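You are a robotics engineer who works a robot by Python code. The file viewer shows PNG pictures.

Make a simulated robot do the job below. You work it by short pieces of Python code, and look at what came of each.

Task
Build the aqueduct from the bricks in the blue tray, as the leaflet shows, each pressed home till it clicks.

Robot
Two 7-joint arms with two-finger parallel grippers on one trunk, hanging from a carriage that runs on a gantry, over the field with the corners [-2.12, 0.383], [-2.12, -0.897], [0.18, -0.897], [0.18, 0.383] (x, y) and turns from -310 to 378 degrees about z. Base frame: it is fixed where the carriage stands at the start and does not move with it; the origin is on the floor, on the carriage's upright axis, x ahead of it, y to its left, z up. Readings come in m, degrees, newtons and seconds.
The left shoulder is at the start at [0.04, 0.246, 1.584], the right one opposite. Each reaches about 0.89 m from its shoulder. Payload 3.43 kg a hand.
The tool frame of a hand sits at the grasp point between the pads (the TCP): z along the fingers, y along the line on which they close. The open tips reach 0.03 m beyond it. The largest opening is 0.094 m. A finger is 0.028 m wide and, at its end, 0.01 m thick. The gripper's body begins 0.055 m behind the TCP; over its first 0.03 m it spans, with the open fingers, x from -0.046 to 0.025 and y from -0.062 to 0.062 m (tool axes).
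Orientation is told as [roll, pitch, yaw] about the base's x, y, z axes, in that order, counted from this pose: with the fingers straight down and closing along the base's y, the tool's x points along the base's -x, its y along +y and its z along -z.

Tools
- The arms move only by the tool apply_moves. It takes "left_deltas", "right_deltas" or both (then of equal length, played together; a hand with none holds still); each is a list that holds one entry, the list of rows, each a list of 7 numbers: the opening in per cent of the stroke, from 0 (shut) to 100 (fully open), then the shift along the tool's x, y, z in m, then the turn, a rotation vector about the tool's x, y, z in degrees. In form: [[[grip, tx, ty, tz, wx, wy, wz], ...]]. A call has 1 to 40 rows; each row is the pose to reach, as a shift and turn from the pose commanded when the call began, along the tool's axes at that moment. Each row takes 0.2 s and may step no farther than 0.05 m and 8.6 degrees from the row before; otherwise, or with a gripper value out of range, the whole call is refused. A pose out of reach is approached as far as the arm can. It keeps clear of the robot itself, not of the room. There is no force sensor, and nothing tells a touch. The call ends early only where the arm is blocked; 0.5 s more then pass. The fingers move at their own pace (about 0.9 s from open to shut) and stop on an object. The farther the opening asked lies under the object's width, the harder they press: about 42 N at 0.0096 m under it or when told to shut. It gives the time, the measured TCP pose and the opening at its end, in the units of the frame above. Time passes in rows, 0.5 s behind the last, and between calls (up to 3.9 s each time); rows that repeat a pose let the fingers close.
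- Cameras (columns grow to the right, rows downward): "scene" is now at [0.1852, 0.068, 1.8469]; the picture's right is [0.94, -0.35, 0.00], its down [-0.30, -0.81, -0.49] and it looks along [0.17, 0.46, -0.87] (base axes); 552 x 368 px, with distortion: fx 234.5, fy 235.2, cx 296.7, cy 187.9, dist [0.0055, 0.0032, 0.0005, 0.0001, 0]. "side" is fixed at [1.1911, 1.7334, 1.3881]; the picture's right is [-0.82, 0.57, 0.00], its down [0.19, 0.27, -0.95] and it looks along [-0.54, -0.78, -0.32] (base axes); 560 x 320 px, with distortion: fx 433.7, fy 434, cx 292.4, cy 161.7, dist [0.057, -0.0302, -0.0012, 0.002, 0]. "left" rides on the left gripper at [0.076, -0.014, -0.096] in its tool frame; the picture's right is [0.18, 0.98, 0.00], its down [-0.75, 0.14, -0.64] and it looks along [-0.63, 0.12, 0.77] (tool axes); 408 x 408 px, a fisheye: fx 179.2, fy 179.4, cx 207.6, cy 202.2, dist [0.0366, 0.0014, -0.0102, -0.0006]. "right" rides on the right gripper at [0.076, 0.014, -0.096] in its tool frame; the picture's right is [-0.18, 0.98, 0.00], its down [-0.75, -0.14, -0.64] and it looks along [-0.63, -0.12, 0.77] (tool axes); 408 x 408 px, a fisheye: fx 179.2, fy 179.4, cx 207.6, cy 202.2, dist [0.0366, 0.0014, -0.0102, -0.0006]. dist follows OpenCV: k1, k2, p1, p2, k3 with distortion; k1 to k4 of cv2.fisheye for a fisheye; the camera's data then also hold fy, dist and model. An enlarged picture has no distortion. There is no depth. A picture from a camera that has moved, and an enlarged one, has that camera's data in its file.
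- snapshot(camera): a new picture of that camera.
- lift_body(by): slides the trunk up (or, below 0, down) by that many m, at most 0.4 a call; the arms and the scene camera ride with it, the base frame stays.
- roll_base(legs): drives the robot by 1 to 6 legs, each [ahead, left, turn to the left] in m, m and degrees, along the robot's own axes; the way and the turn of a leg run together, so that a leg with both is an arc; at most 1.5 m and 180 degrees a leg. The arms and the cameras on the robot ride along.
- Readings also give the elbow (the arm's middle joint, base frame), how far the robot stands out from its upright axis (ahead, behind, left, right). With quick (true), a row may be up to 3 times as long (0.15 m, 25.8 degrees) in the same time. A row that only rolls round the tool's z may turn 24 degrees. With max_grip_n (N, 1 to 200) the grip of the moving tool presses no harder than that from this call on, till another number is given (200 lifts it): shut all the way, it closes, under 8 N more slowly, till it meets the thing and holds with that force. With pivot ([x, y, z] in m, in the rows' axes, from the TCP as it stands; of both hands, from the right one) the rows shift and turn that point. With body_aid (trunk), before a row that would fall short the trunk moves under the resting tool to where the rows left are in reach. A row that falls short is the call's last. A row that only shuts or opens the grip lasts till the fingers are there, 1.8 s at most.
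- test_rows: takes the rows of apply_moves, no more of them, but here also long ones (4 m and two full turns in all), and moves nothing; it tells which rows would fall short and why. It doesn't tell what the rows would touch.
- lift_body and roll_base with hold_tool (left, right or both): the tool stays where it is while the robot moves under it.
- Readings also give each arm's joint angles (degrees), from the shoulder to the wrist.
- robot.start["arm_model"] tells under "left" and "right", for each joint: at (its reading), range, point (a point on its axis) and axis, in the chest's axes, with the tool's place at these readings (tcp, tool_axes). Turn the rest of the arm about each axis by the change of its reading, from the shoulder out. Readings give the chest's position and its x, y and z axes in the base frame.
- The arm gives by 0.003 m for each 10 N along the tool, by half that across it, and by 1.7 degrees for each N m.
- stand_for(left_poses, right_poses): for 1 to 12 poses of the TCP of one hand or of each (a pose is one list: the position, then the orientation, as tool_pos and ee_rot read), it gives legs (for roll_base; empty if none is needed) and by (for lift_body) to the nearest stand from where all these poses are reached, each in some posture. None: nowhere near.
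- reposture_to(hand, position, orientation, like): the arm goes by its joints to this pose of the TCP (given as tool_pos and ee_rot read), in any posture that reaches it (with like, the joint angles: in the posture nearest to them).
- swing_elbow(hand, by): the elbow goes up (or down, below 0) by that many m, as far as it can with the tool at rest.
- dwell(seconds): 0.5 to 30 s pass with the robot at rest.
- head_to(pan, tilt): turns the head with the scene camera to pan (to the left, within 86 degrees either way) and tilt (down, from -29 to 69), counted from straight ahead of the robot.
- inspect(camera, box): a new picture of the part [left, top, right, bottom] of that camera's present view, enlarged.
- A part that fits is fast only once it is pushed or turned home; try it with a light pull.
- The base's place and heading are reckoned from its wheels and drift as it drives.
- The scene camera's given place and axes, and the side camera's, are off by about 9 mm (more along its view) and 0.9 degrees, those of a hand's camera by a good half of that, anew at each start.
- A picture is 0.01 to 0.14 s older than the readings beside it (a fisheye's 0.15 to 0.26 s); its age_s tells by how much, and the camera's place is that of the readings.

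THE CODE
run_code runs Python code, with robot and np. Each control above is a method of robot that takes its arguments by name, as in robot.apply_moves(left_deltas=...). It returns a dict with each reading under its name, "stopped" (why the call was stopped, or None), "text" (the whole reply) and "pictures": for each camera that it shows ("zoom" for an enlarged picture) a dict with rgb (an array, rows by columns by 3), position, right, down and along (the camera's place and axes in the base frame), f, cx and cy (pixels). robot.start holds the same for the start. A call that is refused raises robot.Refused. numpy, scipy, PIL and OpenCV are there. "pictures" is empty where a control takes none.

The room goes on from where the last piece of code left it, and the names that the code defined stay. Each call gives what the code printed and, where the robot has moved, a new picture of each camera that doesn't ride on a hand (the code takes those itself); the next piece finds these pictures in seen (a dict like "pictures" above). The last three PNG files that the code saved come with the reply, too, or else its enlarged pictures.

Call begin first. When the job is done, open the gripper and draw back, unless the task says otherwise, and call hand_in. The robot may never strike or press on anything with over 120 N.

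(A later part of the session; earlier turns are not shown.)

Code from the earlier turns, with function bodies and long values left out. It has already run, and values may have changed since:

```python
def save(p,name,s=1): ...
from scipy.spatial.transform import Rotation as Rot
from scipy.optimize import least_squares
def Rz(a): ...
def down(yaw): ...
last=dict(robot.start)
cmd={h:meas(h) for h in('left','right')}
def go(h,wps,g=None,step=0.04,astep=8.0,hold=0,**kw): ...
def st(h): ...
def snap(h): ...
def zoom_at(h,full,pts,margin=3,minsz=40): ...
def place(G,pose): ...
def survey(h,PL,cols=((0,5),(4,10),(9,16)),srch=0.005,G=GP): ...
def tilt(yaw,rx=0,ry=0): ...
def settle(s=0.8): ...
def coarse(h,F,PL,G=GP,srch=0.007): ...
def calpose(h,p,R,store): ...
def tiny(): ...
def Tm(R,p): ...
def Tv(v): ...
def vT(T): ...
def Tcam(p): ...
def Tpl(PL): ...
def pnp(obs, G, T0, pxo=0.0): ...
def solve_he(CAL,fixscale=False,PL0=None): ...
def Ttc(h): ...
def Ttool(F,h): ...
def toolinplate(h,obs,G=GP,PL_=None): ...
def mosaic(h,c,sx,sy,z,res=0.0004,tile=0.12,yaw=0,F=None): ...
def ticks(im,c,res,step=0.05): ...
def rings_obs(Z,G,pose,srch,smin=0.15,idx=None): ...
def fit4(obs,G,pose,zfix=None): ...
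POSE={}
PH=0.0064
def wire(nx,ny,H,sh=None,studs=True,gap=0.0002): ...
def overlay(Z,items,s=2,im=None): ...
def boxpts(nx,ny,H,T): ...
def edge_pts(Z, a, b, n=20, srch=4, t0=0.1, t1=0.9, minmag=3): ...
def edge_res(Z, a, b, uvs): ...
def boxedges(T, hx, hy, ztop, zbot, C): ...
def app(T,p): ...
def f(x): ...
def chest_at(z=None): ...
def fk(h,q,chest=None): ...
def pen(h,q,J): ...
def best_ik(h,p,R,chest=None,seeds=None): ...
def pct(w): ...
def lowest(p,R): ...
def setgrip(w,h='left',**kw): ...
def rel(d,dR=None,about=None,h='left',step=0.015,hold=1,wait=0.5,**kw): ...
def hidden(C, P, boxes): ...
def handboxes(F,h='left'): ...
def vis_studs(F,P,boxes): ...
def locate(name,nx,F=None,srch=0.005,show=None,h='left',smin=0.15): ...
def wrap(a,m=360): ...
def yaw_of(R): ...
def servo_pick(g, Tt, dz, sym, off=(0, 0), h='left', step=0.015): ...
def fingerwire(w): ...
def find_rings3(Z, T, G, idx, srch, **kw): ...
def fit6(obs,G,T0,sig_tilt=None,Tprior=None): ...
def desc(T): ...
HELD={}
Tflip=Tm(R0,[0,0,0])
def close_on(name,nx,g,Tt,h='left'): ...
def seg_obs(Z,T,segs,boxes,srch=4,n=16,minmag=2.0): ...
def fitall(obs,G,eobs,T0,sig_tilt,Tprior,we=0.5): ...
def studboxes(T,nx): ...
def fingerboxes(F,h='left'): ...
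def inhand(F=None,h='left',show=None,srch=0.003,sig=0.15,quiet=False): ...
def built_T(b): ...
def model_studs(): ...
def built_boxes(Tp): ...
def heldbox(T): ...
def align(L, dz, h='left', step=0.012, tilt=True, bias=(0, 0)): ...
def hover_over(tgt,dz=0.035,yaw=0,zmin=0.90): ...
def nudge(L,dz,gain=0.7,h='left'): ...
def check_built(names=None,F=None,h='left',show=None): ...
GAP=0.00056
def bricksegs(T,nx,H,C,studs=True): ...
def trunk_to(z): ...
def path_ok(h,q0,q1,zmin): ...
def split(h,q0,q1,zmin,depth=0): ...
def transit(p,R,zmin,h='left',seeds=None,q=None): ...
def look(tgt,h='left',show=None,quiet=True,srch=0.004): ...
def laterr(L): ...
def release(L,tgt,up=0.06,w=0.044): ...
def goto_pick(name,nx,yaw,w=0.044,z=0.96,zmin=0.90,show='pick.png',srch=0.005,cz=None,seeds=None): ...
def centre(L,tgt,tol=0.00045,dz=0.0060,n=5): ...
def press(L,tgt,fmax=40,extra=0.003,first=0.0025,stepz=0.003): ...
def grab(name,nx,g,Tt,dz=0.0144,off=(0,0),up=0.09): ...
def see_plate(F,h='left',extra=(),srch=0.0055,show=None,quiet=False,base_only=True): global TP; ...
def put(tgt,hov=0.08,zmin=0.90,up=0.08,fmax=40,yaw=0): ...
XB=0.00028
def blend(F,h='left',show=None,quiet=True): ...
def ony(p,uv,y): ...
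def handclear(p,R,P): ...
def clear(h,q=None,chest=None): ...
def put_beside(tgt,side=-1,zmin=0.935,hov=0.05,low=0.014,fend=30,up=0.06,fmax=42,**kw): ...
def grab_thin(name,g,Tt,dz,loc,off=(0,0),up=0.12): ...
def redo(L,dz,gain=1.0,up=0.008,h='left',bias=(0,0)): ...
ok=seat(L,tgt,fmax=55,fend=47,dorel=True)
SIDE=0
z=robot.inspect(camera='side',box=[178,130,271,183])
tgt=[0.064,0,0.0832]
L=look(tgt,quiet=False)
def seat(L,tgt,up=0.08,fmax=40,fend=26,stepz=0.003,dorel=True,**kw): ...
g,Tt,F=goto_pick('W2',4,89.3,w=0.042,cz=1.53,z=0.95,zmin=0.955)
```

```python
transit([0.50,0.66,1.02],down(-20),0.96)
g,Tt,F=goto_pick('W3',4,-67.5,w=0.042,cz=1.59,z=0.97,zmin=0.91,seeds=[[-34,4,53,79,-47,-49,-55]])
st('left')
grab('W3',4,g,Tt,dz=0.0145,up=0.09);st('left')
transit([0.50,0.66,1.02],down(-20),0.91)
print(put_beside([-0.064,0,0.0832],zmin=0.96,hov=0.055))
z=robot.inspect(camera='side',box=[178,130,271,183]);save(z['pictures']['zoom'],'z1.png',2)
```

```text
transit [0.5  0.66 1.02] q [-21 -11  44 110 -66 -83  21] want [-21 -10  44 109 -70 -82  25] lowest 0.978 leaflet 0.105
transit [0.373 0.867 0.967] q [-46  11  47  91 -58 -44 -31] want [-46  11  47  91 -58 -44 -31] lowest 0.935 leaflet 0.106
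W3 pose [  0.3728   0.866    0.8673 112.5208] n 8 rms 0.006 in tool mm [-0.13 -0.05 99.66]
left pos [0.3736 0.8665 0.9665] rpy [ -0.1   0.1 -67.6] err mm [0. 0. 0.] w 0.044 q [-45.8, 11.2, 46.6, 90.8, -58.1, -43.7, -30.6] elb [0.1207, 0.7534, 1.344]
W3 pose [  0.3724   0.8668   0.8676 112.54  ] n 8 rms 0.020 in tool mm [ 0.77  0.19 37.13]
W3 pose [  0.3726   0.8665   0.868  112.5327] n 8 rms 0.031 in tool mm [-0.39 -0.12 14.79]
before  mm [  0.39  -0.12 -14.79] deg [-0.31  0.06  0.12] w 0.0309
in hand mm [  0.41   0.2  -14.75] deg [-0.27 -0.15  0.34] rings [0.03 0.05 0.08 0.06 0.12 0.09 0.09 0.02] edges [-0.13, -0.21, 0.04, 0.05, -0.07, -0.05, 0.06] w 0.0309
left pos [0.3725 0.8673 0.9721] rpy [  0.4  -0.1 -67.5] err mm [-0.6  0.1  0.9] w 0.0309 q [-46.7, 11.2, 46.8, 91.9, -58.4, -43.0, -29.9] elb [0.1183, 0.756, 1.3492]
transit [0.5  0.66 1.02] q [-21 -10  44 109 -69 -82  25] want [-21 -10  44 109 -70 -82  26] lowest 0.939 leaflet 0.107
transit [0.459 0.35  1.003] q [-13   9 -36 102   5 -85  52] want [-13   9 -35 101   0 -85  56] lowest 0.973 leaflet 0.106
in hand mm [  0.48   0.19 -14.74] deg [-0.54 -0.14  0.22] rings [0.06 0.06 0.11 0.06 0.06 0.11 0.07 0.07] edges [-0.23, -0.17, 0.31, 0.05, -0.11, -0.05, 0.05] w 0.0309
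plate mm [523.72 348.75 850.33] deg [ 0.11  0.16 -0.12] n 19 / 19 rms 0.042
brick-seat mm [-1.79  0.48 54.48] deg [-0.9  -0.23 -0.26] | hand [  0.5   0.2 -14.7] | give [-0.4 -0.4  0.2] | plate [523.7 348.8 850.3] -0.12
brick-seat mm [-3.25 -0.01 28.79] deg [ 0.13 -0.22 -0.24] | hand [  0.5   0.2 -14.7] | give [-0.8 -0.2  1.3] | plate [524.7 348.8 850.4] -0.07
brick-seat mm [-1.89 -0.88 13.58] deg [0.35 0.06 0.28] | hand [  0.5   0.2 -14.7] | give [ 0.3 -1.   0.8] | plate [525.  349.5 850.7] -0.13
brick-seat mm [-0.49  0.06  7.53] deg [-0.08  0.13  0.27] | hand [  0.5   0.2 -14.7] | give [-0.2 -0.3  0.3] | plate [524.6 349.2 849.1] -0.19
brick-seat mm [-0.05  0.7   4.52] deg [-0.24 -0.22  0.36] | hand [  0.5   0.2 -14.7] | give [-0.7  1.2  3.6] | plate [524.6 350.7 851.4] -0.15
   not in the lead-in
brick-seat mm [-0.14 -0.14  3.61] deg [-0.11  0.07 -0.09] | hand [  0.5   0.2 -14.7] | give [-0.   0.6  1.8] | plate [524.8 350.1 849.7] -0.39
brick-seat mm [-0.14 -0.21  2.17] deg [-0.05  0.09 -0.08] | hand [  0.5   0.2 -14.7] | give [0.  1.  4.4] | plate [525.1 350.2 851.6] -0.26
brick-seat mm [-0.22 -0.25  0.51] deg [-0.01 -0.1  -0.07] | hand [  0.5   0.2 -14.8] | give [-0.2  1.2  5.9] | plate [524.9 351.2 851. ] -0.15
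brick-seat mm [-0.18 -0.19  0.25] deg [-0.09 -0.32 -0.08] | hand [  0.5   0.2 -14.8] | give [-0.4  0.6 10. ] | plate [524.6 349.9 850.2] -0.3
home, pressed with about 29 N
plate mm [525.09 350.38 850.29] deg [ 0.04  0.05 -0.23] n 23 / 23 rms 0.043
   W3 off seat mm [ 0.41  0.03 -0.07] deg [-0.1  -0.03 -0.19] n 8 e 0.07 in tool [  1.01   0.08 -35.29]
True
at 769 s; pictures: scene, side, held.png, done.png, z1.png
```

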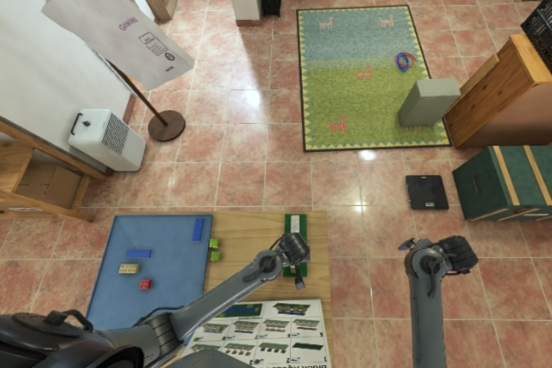

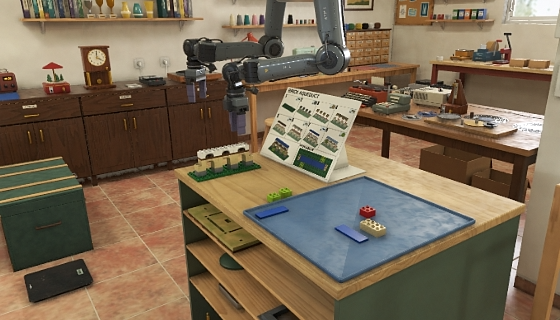

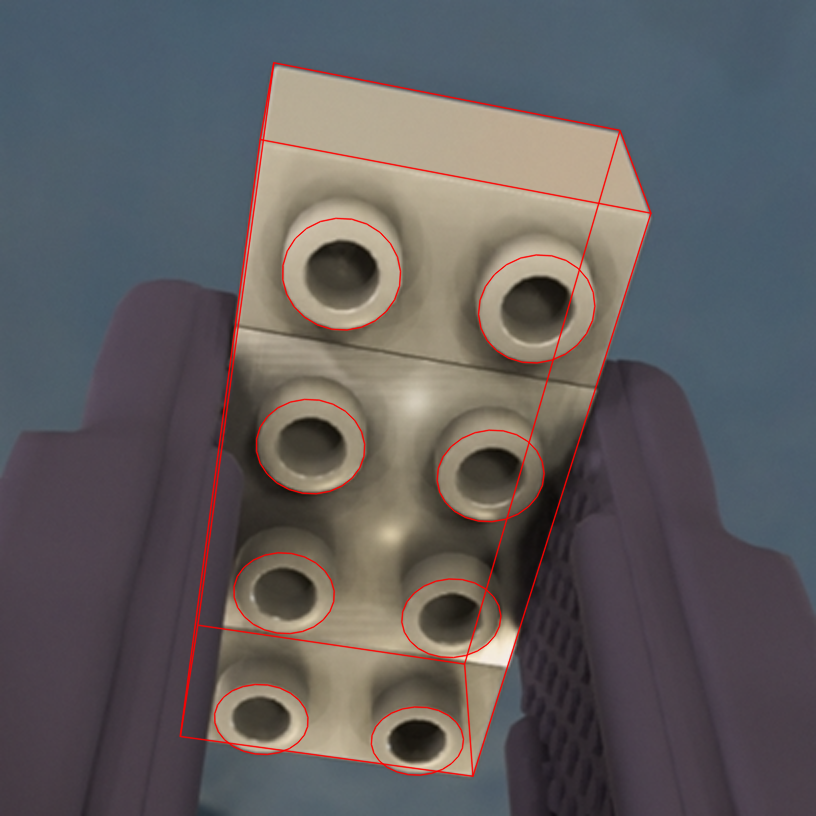

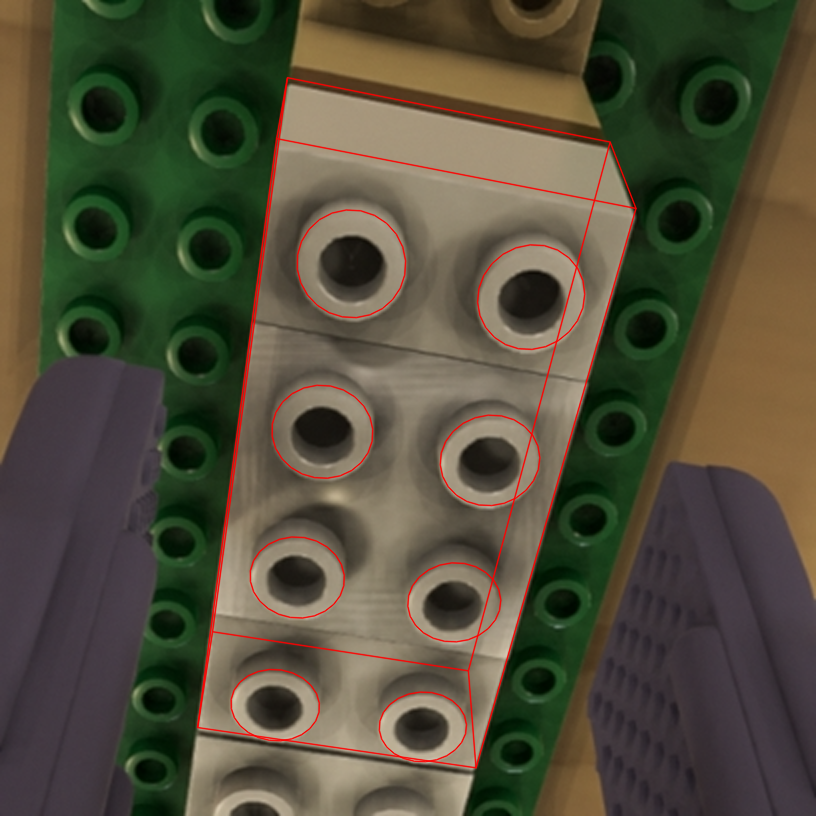

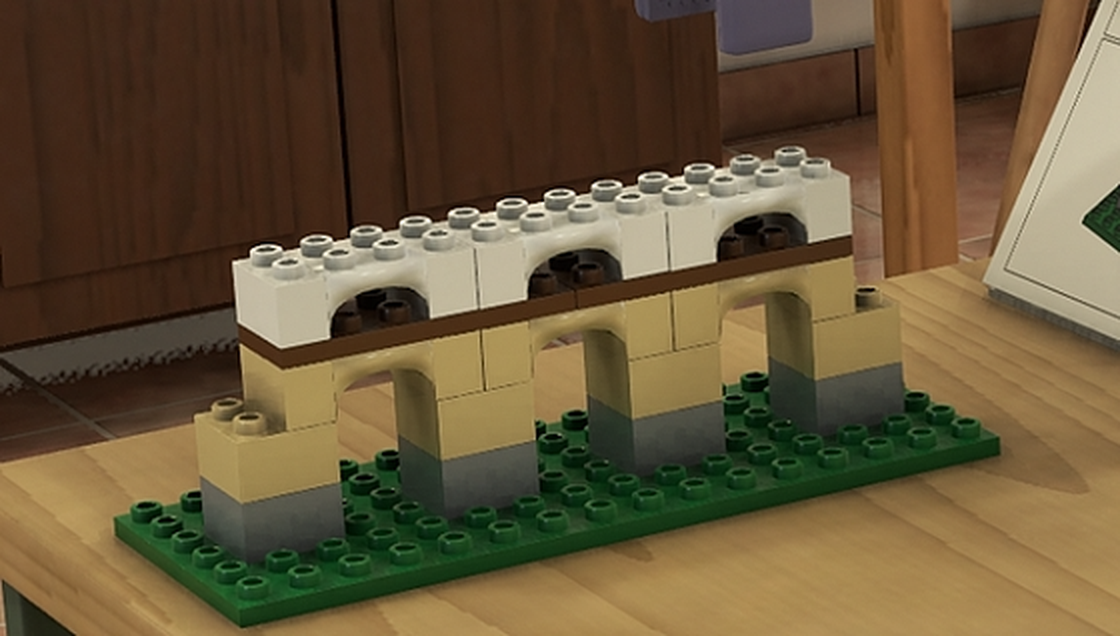

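```python
def tilesegs(T,C):
    E=bricksegs(T,6,PH,C,studs=False);bots={nm[1] for nm,_,_ in E if nm[0]=='bot'}
    c=app(np.linalg.inv(T),np.array(C));out=[]
    for nm,a,b in E:
        if nm[0]=='top' and nm[1] in bots:
            # keep a top edge of a visible face only if that face is wide in the picture
            over=[c[0]-0.048,c[1]-0.016,-c[0]-0.048,-c[1]-0.016][nm[1]]
            if over/c[2]*PH<0.002: continue
        out.append((nm,a,b))
    return out
def tilebox(T): return app(T,np.array([[x,y,z] for x in(-.048,.048) for y in(-.016,.016) for z in(0,-PH)]))
def fit_tile(F,T,Tprior,sig,h='left',srchs=(14,6,3,3),Z=None):
    Z=Z or zoom_at(h,F,tilebox(T),margin=6);fb=fingerboxes(F,h)
    for s in srchs:
        eo=seg_obs(Z,T,tilesegs(T,Z['position']),fb,srch=s,n=24)
        if s>5:
            # coarse pass: plain least squares on the medians
            def f(v):
                Tq=T@Tv(np.r_[0,0,v[0],v[1:]])
                return np.r_[np.concatenate([edge_res(Z,app(Tq,e['a']),app(Tq,e['b']),e['uv']) for e in eo]),v[3]*1000*0.7]
            v=least_squares(f,np.zeros(4),loss='soft_l1',f_scale=0.3,x_scale=[.01,.001,.001,.001]).x;T=T@Tv(np.r_[0,0,v[0],v[1:]]);ee={}
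        else: T,_,ee=fitall([],None,eo,T,sig,Tprior,we=1.0)
    return T,ee,Z,{e['nm']:len(e['uv']) for e in eo}
def locate_tile(name,show='pick.png',h='left'):
    F=snap(h);T,ee,Z,n=fit_tile(F,Tpl(POSE[name]),np.eye(4),0.02)
    g=np.r_[T[:3,3],np.degrees(np.arctan2(T[1,0],T[0,0]))];POSE[name]=g;Tt=Ttool(F,h)
    print(name,g,ee,n,'in tool',np.round((np.linalg.inv(Tt)@T)[:3,3]*1000,2))
    save(overlay(Z,[(wire(6,2,PH,sh=0.,studs=False,gap=GAP),T,(255,0,0))],2),show)
    if not 0.846<g[2]<0.854: raise RuntimeError('tile height')
    return g,Tt,F
_inhand_studs=inhand
def inhand(F=None,h='left',show=None,srch=0.003,sig=0.5,quiet=False):
    if HELD['name'][0]!='L': return _inhand_studs(F,h,show,srch,sig if HELD['nx']>2 else 0.15,quiet)
    F=F or snap(h);Tt=Ttool(F,h)
    T,ee,Z,n=fit_tile(F,Tt@HELD['T'],Tt@HELD['T0'],0.1,srchs=(7,3,3))
    HELD['T']=np.linalg.inv(Tt)@T
    if not quiet: print('in hand',desc(Tflip@HELD['T']),ee,n,'w',last[h+'_width'])
    if show: save(overlay(Z,[(wire(6,2,PH,sh=0.,studs=False,gap=GAP),T,(255,0,0))],2),show)
    return T,F
POSE['L1']=np.array([0.585,0.7657,0.850,-0.5]);POSE['L2']=np.array([0.488,0.9954,0.850,90])
setgrip(0.040)
transit([0.585,0.7657,1.0],down(-0.5),0.955)
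rel([0,0,-0.06],step=0.02)
g,Tt,F=locate_tile('L1');save(F,'l.png',2)
```

```text
transit [0.585 0.766 1.   ] q [ -7   1  55  90 -58 -83  23] want [ -7   1  55  89 -61 -82  26] lowest 0.970 leaflet 0.125
L1 [ 0.5862  0.7659  0.851  -1.517 ] {('top', 0): 0.03, ('top', 1): -0.26, ('bot', 2): 0.02, ('bot', 3): -0.03} {('top', 0): 24, ('top', 1): 24, ('bot', 2): 24, ('bot', 3): 24} in tool [-2.   -0.33 91.21]
at 775 s; pictures: scene, side, pick.png, l.png
```

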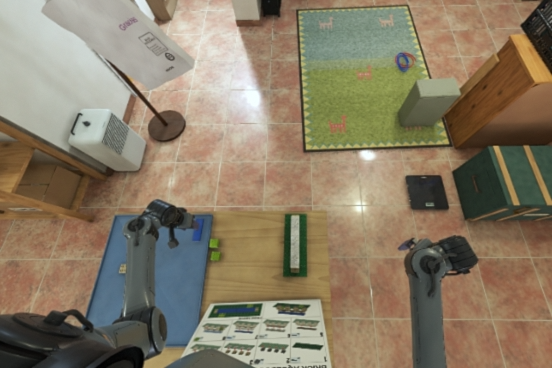

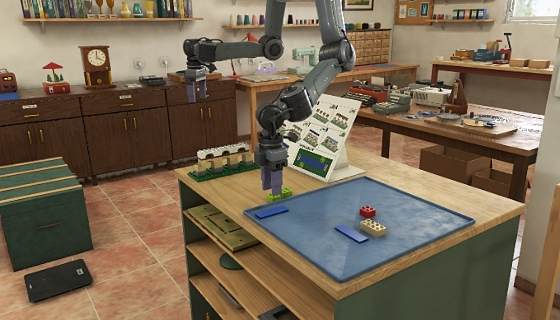

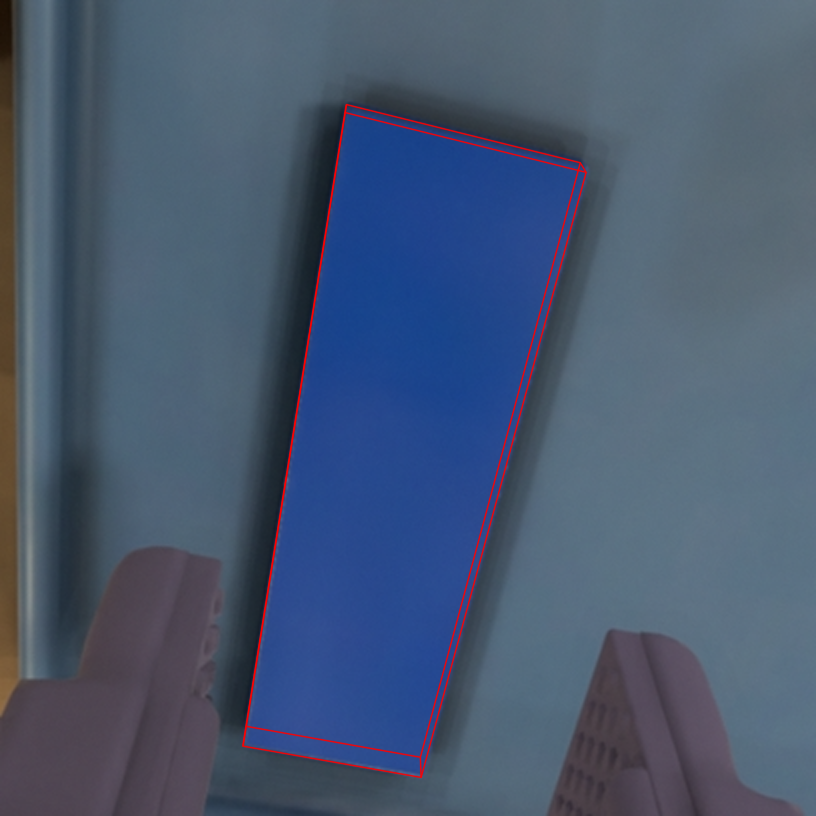

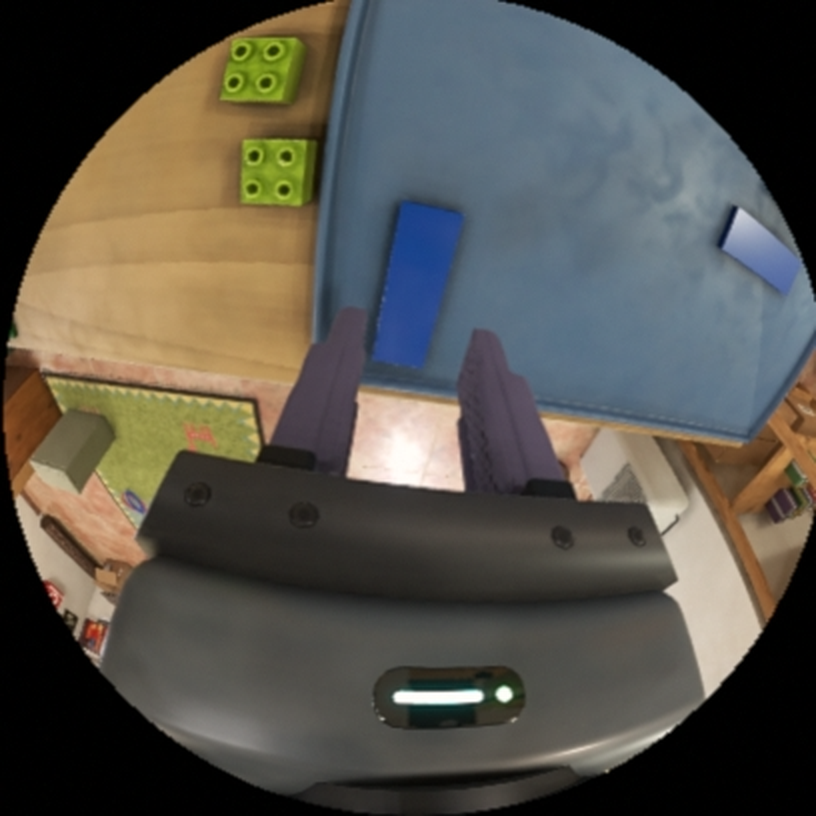

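```python
grab_thin('L1',g,Tt,0.0246,lambda:locate_tile('L1'),up=0.135)
tgt=[0.048,0,0.0851]
hover_over(tgt,0.045,zmin=0.96)
L=look(tgt,show='a.png',quiet=False)
```

```text
L1 [ 0.5858  0.7658  0.8502 -1.3781] {('top', 0): 0.01, ('top', 1): -0.45, ('bot', 2): 0.0, ('top', 3): -0.02} {('top', 0): 24, ('top', 1): 24, ('bot', 2): 24, ('top', 3): 24} in tool [-1.66  0.27 40.8 ]
L1 [ 0.5856  0.7662  0.8497 -1.4272] {('top', 0): 0.02, ('top', 1): -0.43, ('bot', 2): 0.0, ('top', 3): -0.01} {('top', 0): 24, ('top', 1): 24, ('bot', 2): 24, ('top', 3): 24} in tool [ 2.05  0.73 26.51]
L1 [ 0.5859  0.7648  0.8509 -1.4705] {('top', 0): 0.01, ('top', 1): -0.42, ('bot', 2): 0.0, ('top', 3): -0.01} {('top', 0): 24, ('top', 1): 24, ('bot', 2): 24, ('top', 3): 24} in tool [ 1.94  0.72 24.58]
before  mm [ -1.94   0.72 -24.58] deg [-0.18  0.01  0.03] w 0.0304
in hand mm [ -3.03   0.14 -23.79] deg [-0.25 -0.09  0.42] {('top', 0): -0.0, ('top', 1): 0.01, ('bot', 2): -0.0, ('top', 3): 0.01} {('top', 0): 23, ('top', 1): 12, ('bot', 2): 24, ('top', 3): 8} w 0.0304
transit [0.576 0.35  1.004] q [ -2   2 -19  89 -12 -86  51] want [ -2   2 -20  89 -10 -86  50] lowest 0.974 leaflet 0.141
in hand mm [ -1.76   0.34 -24.67] deg [-0.07  0.34  0.52] {('top', 0): 0.0, ('top', 1): -0.01, ('bot', 2): -0.0, ('top', 3): -0.36} {('top', 0): 23, ('top', 1): 12, ('bot', 2): 24, ('top', 3): 8} w 0.0304
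plate mm [524.67 349.35 850.65] deg [ 0.06  0.07 -0.24] n 24 / 26 rms 0.064
brick-seat mm [ 1.15  0.1  43.7 ] deg [-0.27  0.27 -0.03] | hand [ -1.8   0.3 -24.7] | give [-0.1  0.   0. ] | plate [524.7 349.4 850.7] -0.24
at 788 s; pictures: scene, side, held.png, a.png, p_a.png
```

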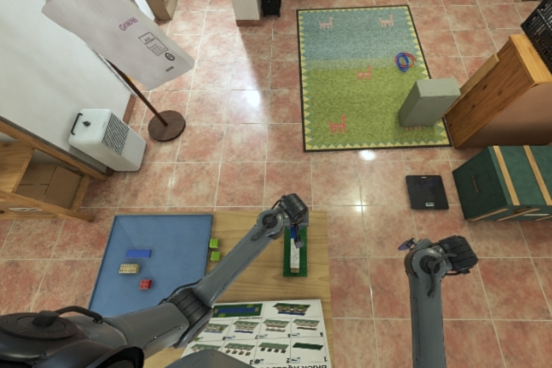

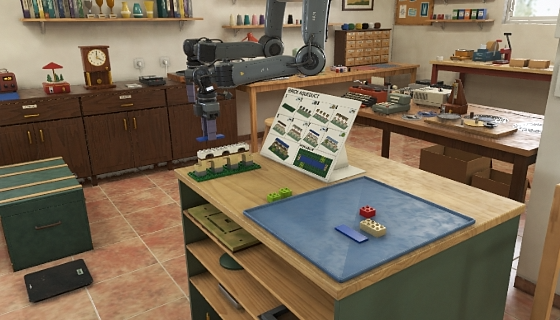

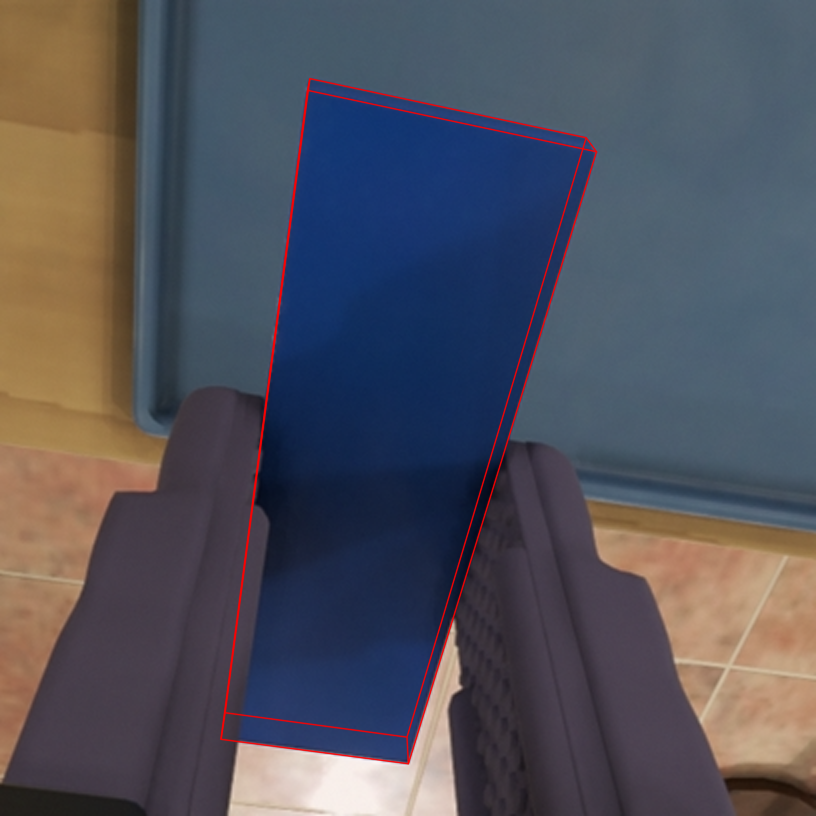

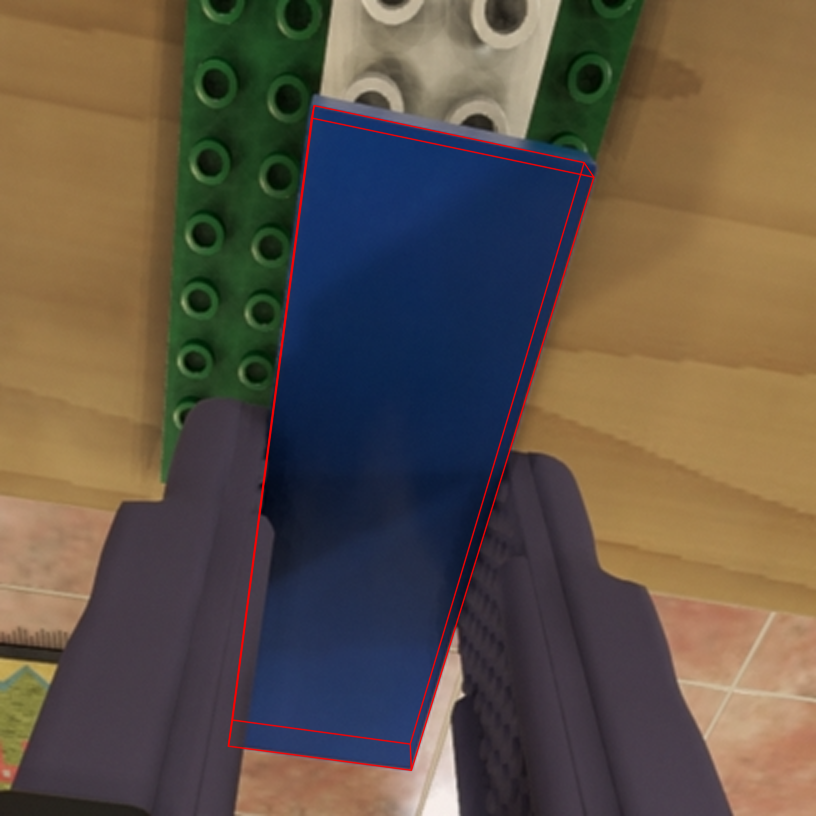

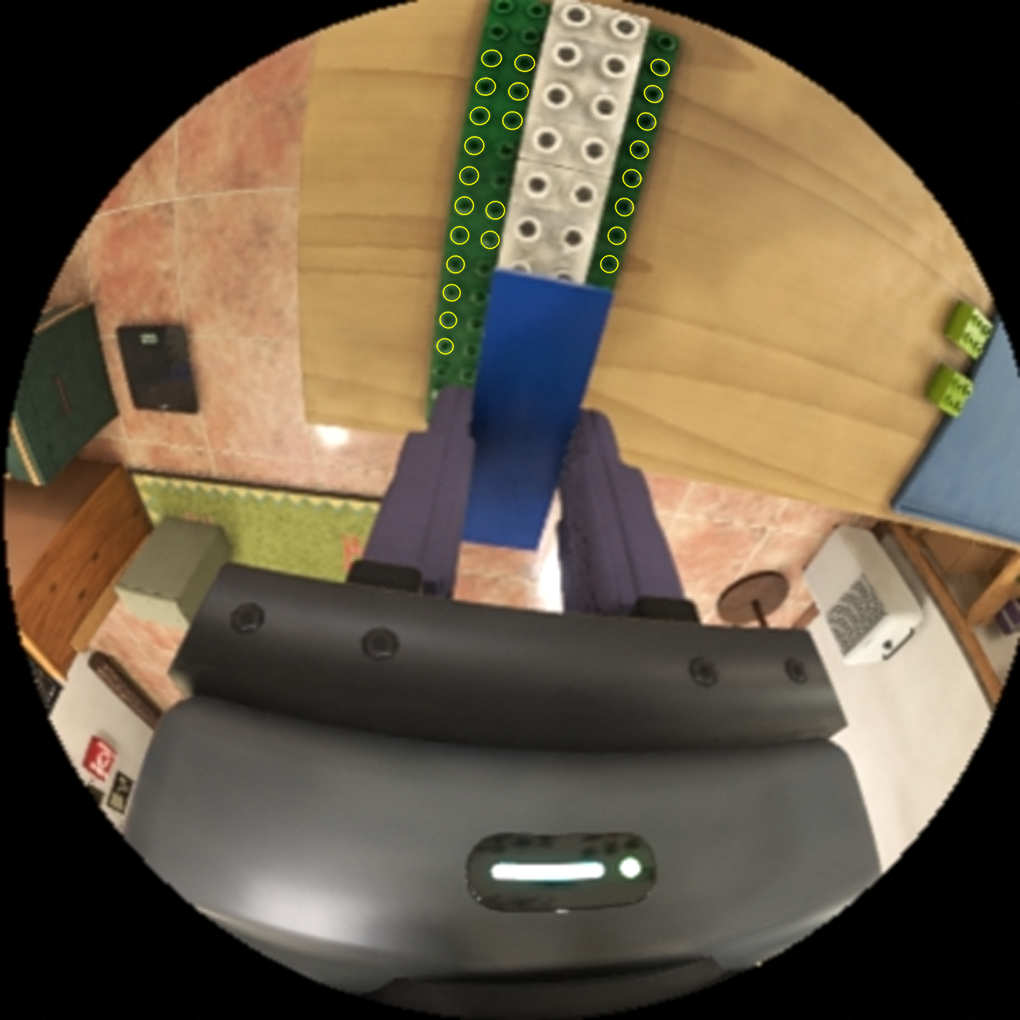

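```python
def fit_tile(F,T0,Tprior,sig,h='left',srchs=(14,6,3,3),Z=None):
    Z=Z or zoom_at(h,F,tilebox(T0),margin=6);fb=fingerboxes(F,h);res=[]
    for hyp in('bot','top'):
        T=T0.copy()
        for s in srchs:
            segs=[]
            for nm,a,b in tilesegs(T,Z['position']):
                if nm[1] in(0,2) and nm[0]=='bot' and hyp=='top': a=a*[1,1,0];b=b*[1,1,0];nm=('neartop',nm[1])
                segs.append((nm,a,b))
            eo=seg_obs(Z,T,segs,fb,srch=s if s>5 else 2.5,n=24)
            if s>5:
                def f(v):
                    Tq=T@Tv(np.r_[0,0,v[0],v[1:]])
                    return np.r_[np.concatenate([edge_res(Z,app(Tq,e['a']),app(Tq,e['b']),e['uv']) for e in eo]),v[3]*1000*0.7]
                v=least_squares(f,np.zeros(4),loss='soft_l1',f_scale=0.3,x_scale=[.01,.001,.001,.001]).x;T=T@Tv(np.r_[0,0,v[0],v[1:]]);ee={}
            else: T,_,ee=fitall([],None,eo,T,sig,Tprior,we=1.0)
        tl=np.degrees(np.linalg.norm((Tprior[:3,:3].T@T[:3,2])[:2]))
        res.append((sum(abs(x) for x in ee.values())+0.2*tl+(1 if len(ee)<4 else 0),T,ee,{e['nm']:len(e['uv']) for e in eo}))
    res.sort(key=lambda r:r[0]);return res[0][1],res[0][2],Z,round(res[1][0]-res[0][0],2)
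L=look(tgt,show='a.png',quiet=False)
align(L,0.016,tilt=True);L=look(tgt,quiet=False,show='b.png')
```

```text
in hand mm [ -3.17   0.   -23.34] deg [-0.1   0.23  0.48] {('top', 0): 0.0, ('top', 1): -0.01, ('neartop', 2): -0.0, ('top', 3): -0.02} 0.34 w 0.0304
plate mm [524.68 349.37 850.67] deg [ 0.06  0.08 -0.24] n 23 / 26 rms 0.058
brick-seat mm [-0.29 -0.23 45.02] deg [-0.3   0.15 -0.07] | hand [ -3.2   0.  -23.3] | give [-0.1  0.   0. ] | plate [524.7 349.4 850.7] -0.24
in hand mm [ -3.3   -0.05 -22.98] deg [-0.09  0.53  0.5 ] {('top', 0): 0.0, ('top', 1): -0.02, ('neartop', 2): 0.0, ('top', 3): -0.04} 0.1 w 0.0304
plate mm [523.93 349.29 851.11] deg [-0.15  0.12 -0.21] n 24 / 29 rms 0.049
brick-seat mm [-0.24 -0.25 16.98] deg [ 0.45  0.42 -0.07] | hand [ -3.3  -0.1 -23. ] | give [-0.8  0.6  0.4] | plate [523.9 349.3 851.1] -0.21
at 789 s; pictures: scene, side, p_a.png, b.png, p_b.png
```

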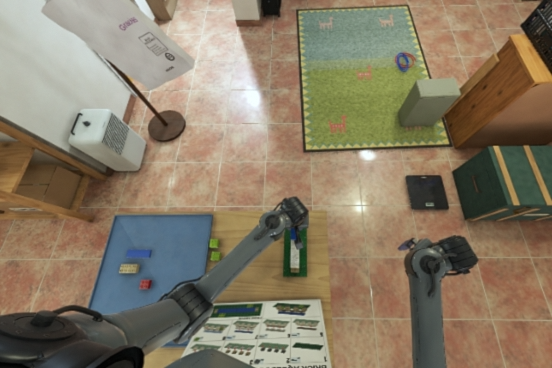

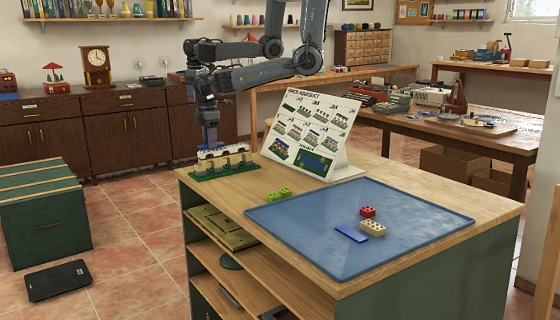

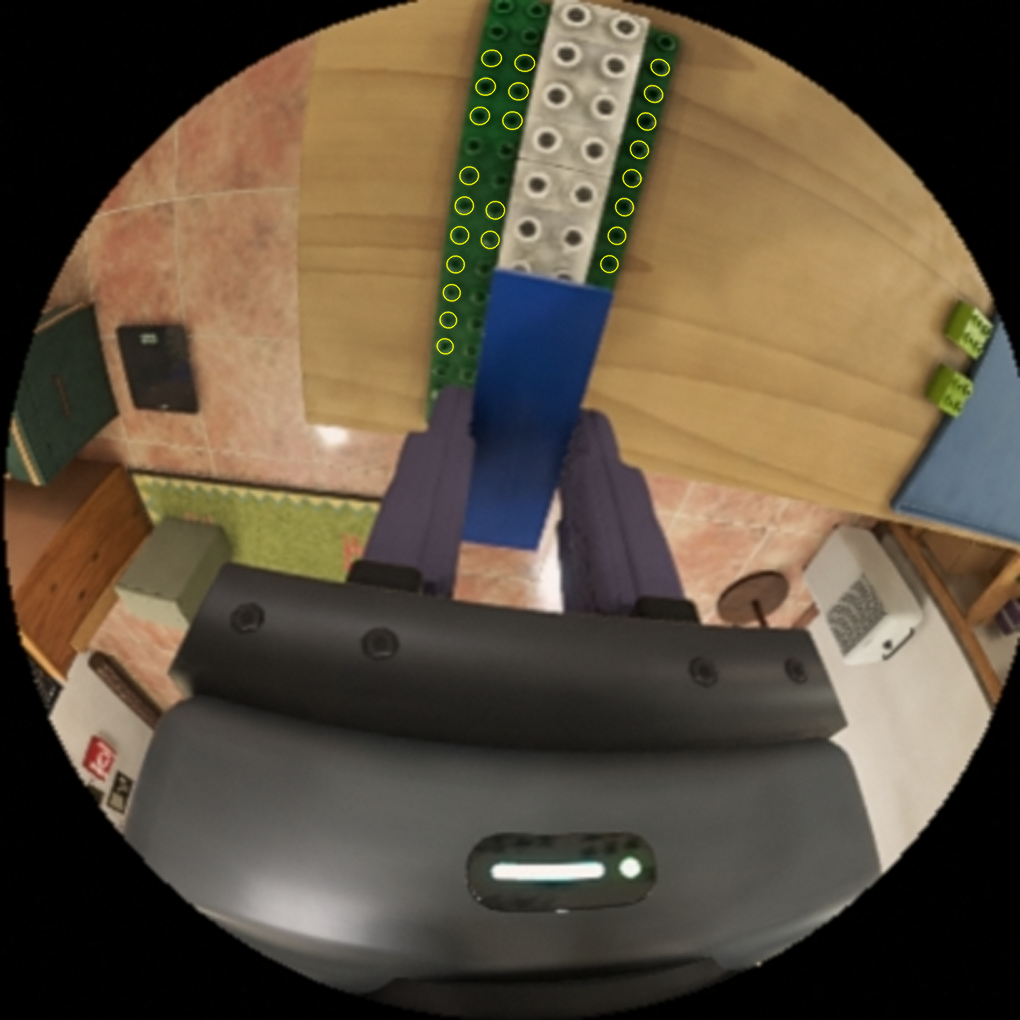

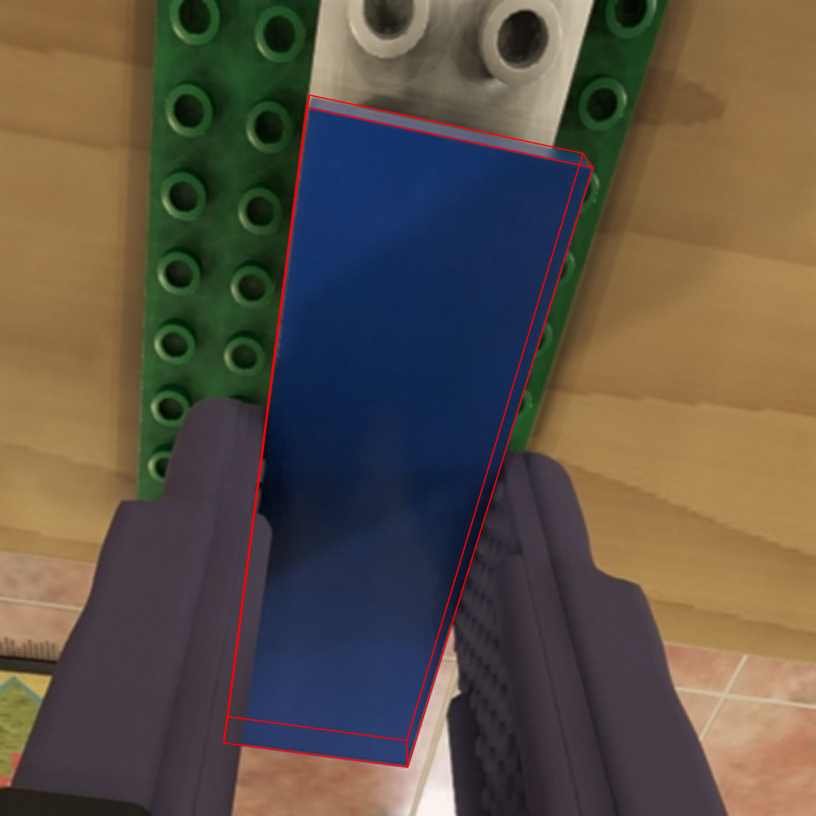

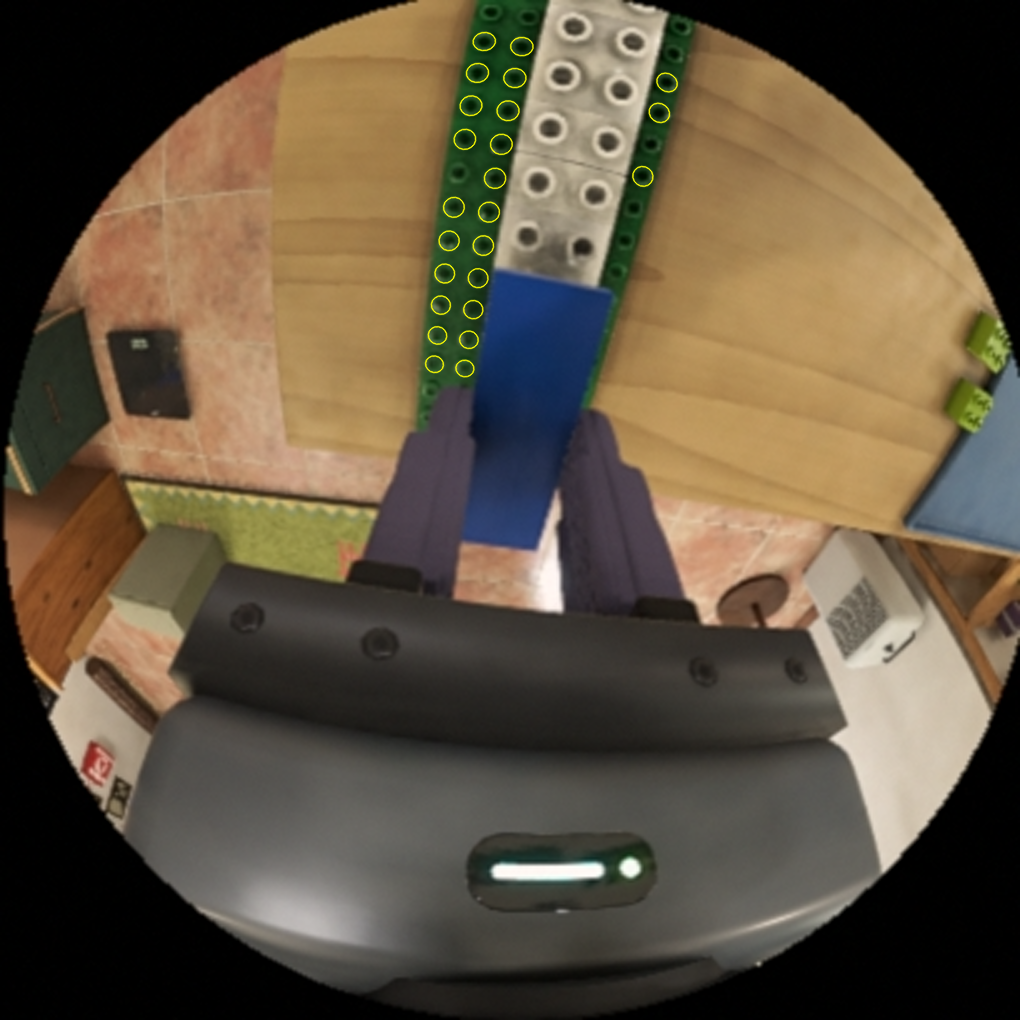

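```python
def inhand(F=None,h='left',show=None,srch=0.003,sig=0.5,quiet=False):
    if HELD['name'][0]!='L': return _inhand_studs(F,h,show,srch,sig if HELD['nx']>2 else 0.15,quiet)
    F=F or snap(h);Tt=Ttool(F,h)
    T0=HELD['T'].copy();yw=np.degrees(np.arctan2(*(HELD['T0'][:3,:3].T@T0[:3,0])[[1,0]]));T0[:3,:3]=HELD['T0'][:3,:3]@Rz(yw)
    T,ee,Z,n=fit_tile(F,Tt@T0,Tt@HELD['T0'],0.015,srchs=(7,3,3))
    HELD['T']=np.linalg.inv(Tt)@T
    if not quiet: print('in hand',desc(Tflip@HELD['T']),ee,n,'w',last[h+'_width'])
    if show: save(overlay(Z,[(wire(6,2,PH,sh=0.,studs=False,gap=GAP),T,(255,0,0))],2),show)
    return T,F
see_plate.__defaults__=('left',(),0.0055,None,False,False)
for i in range(2): L=look(tgt,quiet=False)
redo(L,0.0075,gain=0.7);L=look(tgt,quiet=False,show='a.png')
```

```text
in hand mm [ -1.69   0.49 -25.02] deg [-0.18  0.02  0.38] {('top', 0): 0.0, ('top', 1): -0.03, ('bot', 2): 0.0, ('top', 3): -0.23} 0.02 w 0.0304
plate mm [523.93 349.33 851.29] deg [ 0.03  0.18 -0.24] n 35 / 36 rms 0.045
brick-seat mm [ 1.28  0.6  14.81] deg [ 0.17 -0.14 -0.17] | hand [ -1.7   0.5 -25. ] | give [-0.8  0.6  0.4] | plate [523.9 349.3 851.3] -0.24
in hand mm [ -1.69   0.46 -25.  ] deg [-0.18  0.02  0.38] {('top', 0): 0.01, ('top', 1): -0.03, ('bot', 2): 0.0, ('top', 3): -0.22} 0.02 w 0.0304
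plate mm [523.92 349.33 851.32] deg [ 0.04  0.18 -0.25] n 34 / 36 rms 0.042
brick-seat mm [ 1.28  0.59 14.82] deg [ 0.16 -0.14 -0.17] | hand [ -1.7   0.5 -25. ] | give [-0.8  0.6  0.4] | plate [523.9 349.3 851.3] -0.25
in hand mm [ -3.1    0.12 -23.58] deg [-0.18  0.02  0.34] {('top', 0): 0.0, ('top', 1): -0.03, ('neartop', 2): 0.0, ('top', 3): -0.23} 0.14 w 0.0304
plate mm [523.91 349.43 851.11] deg [ 0.17  0.16 -0.3 ] n 32 / 34 rms 0.048
brick-seat mm [-0.43  0.42  8.75] deg [ 0.15 -0.14 -0.2 ] | hand [ -3.1   0.1 -23.6] | give [ 0.6  0.8 -0.2] | plate [523.9 349.4 851.1] -0.3
at 791 s; pictures: scene, side, a.png, p_a.png
```

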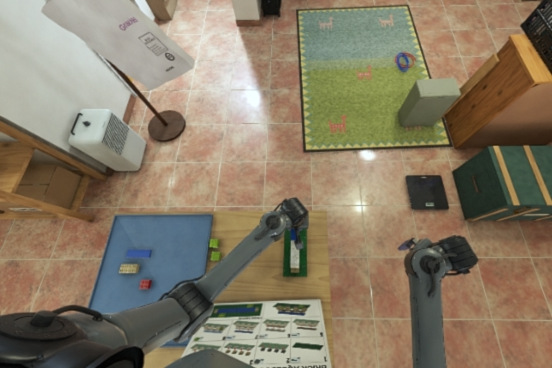

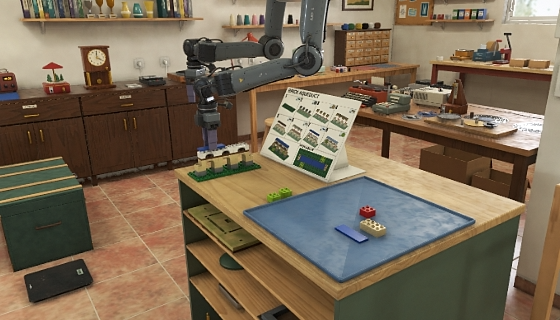

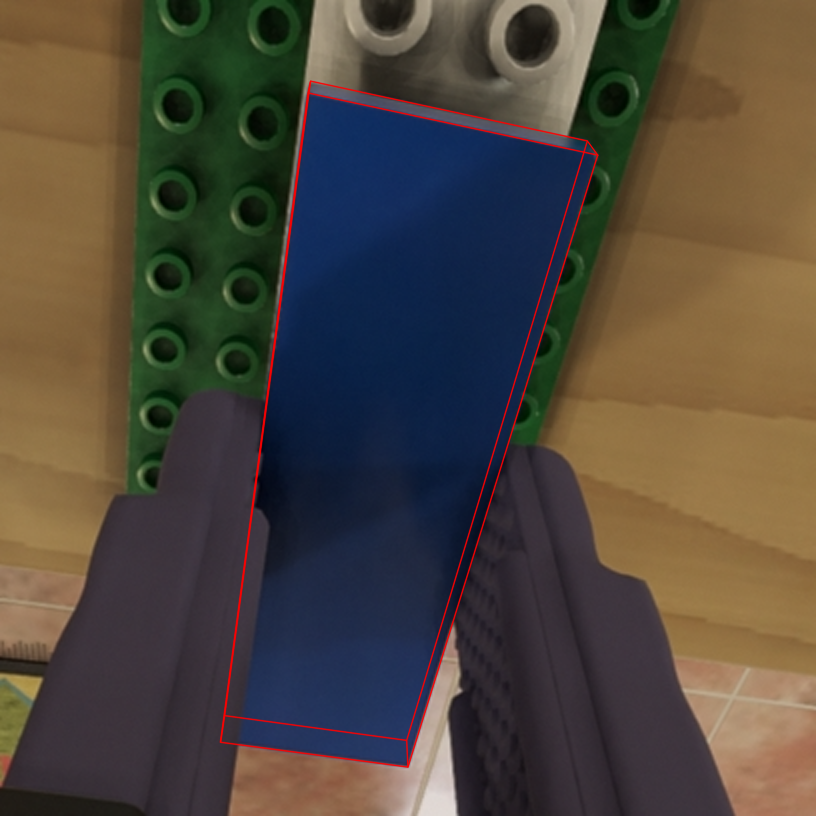

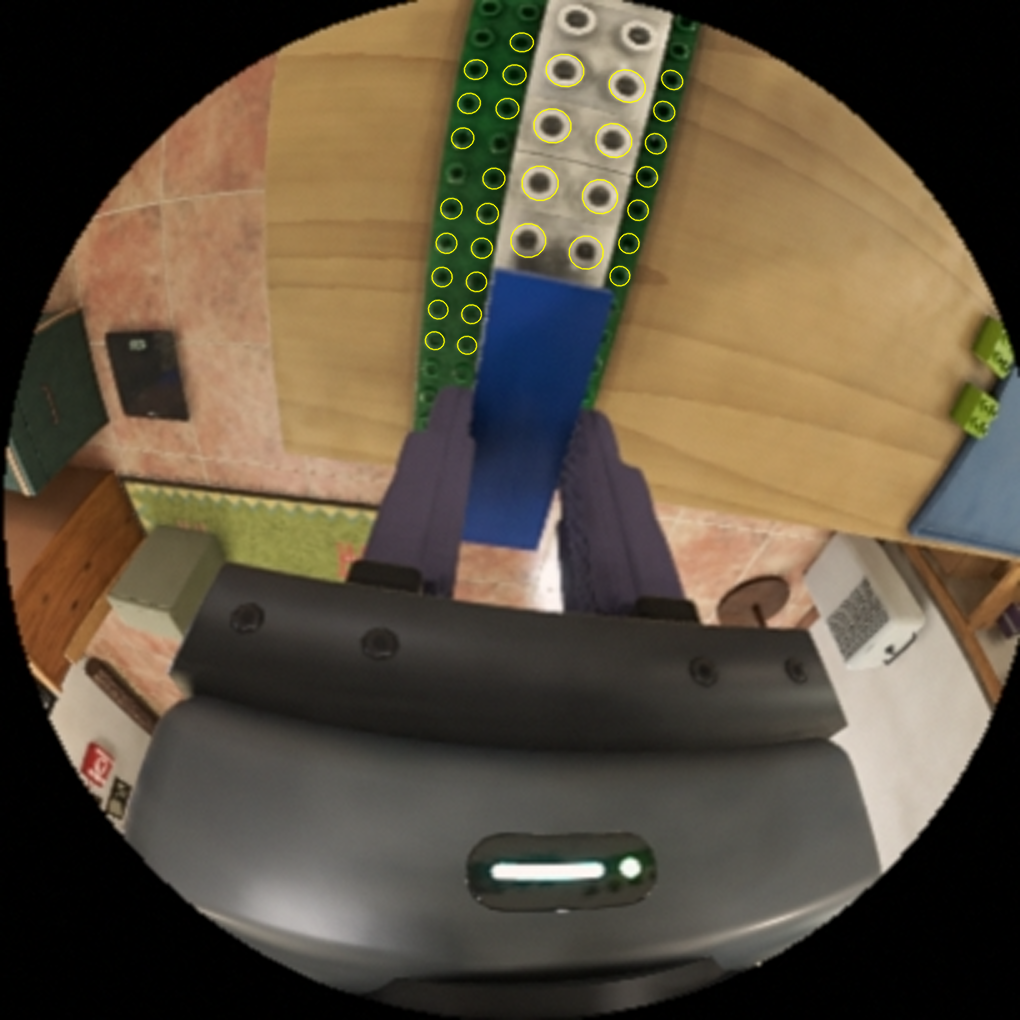

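```python
FROZEN=None
def blend(F,h='left',show=None,quiet=True):
    if FROZEN is not None:
        HELD['T']=FROZEN.copy();T=Ttool(F,h)@FROZEN
        if show:
            Z=zoom_at(h,F,tilebox(T),margin=6);save(overlay(Z,[(wire(6,2,PH,sh=0.,studs=False,gap=GAP),T,(255,0,0))],2),show)
        return T
    T=inhand(F,h,show=show,quiet=quiet,srch=0.003)[0].copy()
    T[:3,3]+=Ttool(F,h)[:3,0]*(XB if HELD['nx']==2 else 0.00015)
    return T
FROZEN=Tflip@Tm(Rot.from_euler('xyz',[-0.18,0,0.43],degrees=True).as_matrix(),[-0.00307,0.00014,-0.0237])
L=look(tgt)
ok=seat(L,tgt,fmax=55,fend=48,dorel=False);print(ok)
L=look(tgt,show='a.png')
z=robot.inspect(camera='side',box=[178,125,271,178]);save(z['pictures']['zoom'],'z1.png',2)
```

```text
brick-seat mm [-0.25  0.43  8.64] deg [ 0.16 -0.16 -0.11] | hand [ -3.1   0.1 -23.7] | give [ 0.6  0.8 -0.2] | plate [523.9 349.4 851.1] -0.3
brick-seat mm [-0.3   0.65  6.84] deg [ 0.16 -0.14  0.43] | hand [ -3.1   0.1 -23.7] | give [ 0.3  1.7 -0. ] | plate [524.9 349.1 850.2] -0.35
brick-seat mm [-0.05 -0.07  4.11] deg [ 0.19 -0.15  0.08] | hand [ -3.1   0.1 -23.7] | give [0.2 0.4 1.5] | plate [524.5 348.9 850.7] -0.46
   not in the lead-in
brick-seat mm [0.01 0.1  3.81] deg [ 0.17 -0.13  0.13] | hand [ -3.1   0.1 -23.7] | give [0.2 0.6 1.3] | plate [524.5 348.9 850.8] -0.52
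brick-seat mm [-0.   -0.01  3.78] deg [ 0.22 -0.08  0.1 ] | hand [ -3.1   0.1 -23.7] | give [0.3 0.4 4.1] | plate [524.5 348.8 850.6] -0.49
brick-seat mm [ 0.04 -0.11  3.52] deg [ 0.26 -0.04  0.04] | hand [ -3.1   0.1 -23.7] | give [1.3 0.7 6.6] | plate [525.8 349.6 850.7] -0.39
brick-seat mm [ 0.04 -0.05  3.23] deg [ 0.26 -0.    0.1 ] | hand [ -3.1   0.1 -23.7] | give [1.3 0.5 9.4] | plate [525.9 349.6 850.7] -0.44
brick-seat mm [ 0.06 -0.04  2.78] deg [0.33 0.14 0.12] | hand [ -3.1   0.1 -23.7] | give [ 2.3  0.2 12.5] | plate [526.4 349.2 851.4] -0.59
brick-seat mm [ 0.01 -0.07  0.47] deg [ 0.13 -0.03  0.1 ] | hand [ -3.1   0.1 -23.7] | give [ 0.9  0.8 12.9] | plate [525.  349.8 851.2] -0.52
brick-seat mm [ 0.03 -0.01  0.37] deg [ 0.15 -0.01  0.14] | hand [ -3.1   0.1 -23.7] | give [ 1.2  0.6 14.8] | plate [525.3 349.6 851.2] -0.57
home, pressed with about 50 N
True
brick-seat mm [ 0.02 -0.03  0.45] deg [ 0.16 -0.02  0.12] | hand [ -3.1   0.1 -23.7] | give [ 1.2  0.6 14.8] | plate [525.3 349.6 851.2] -0.55
at 805 s; pictures: scene, side, a.png, p_a.png, z1.png
```

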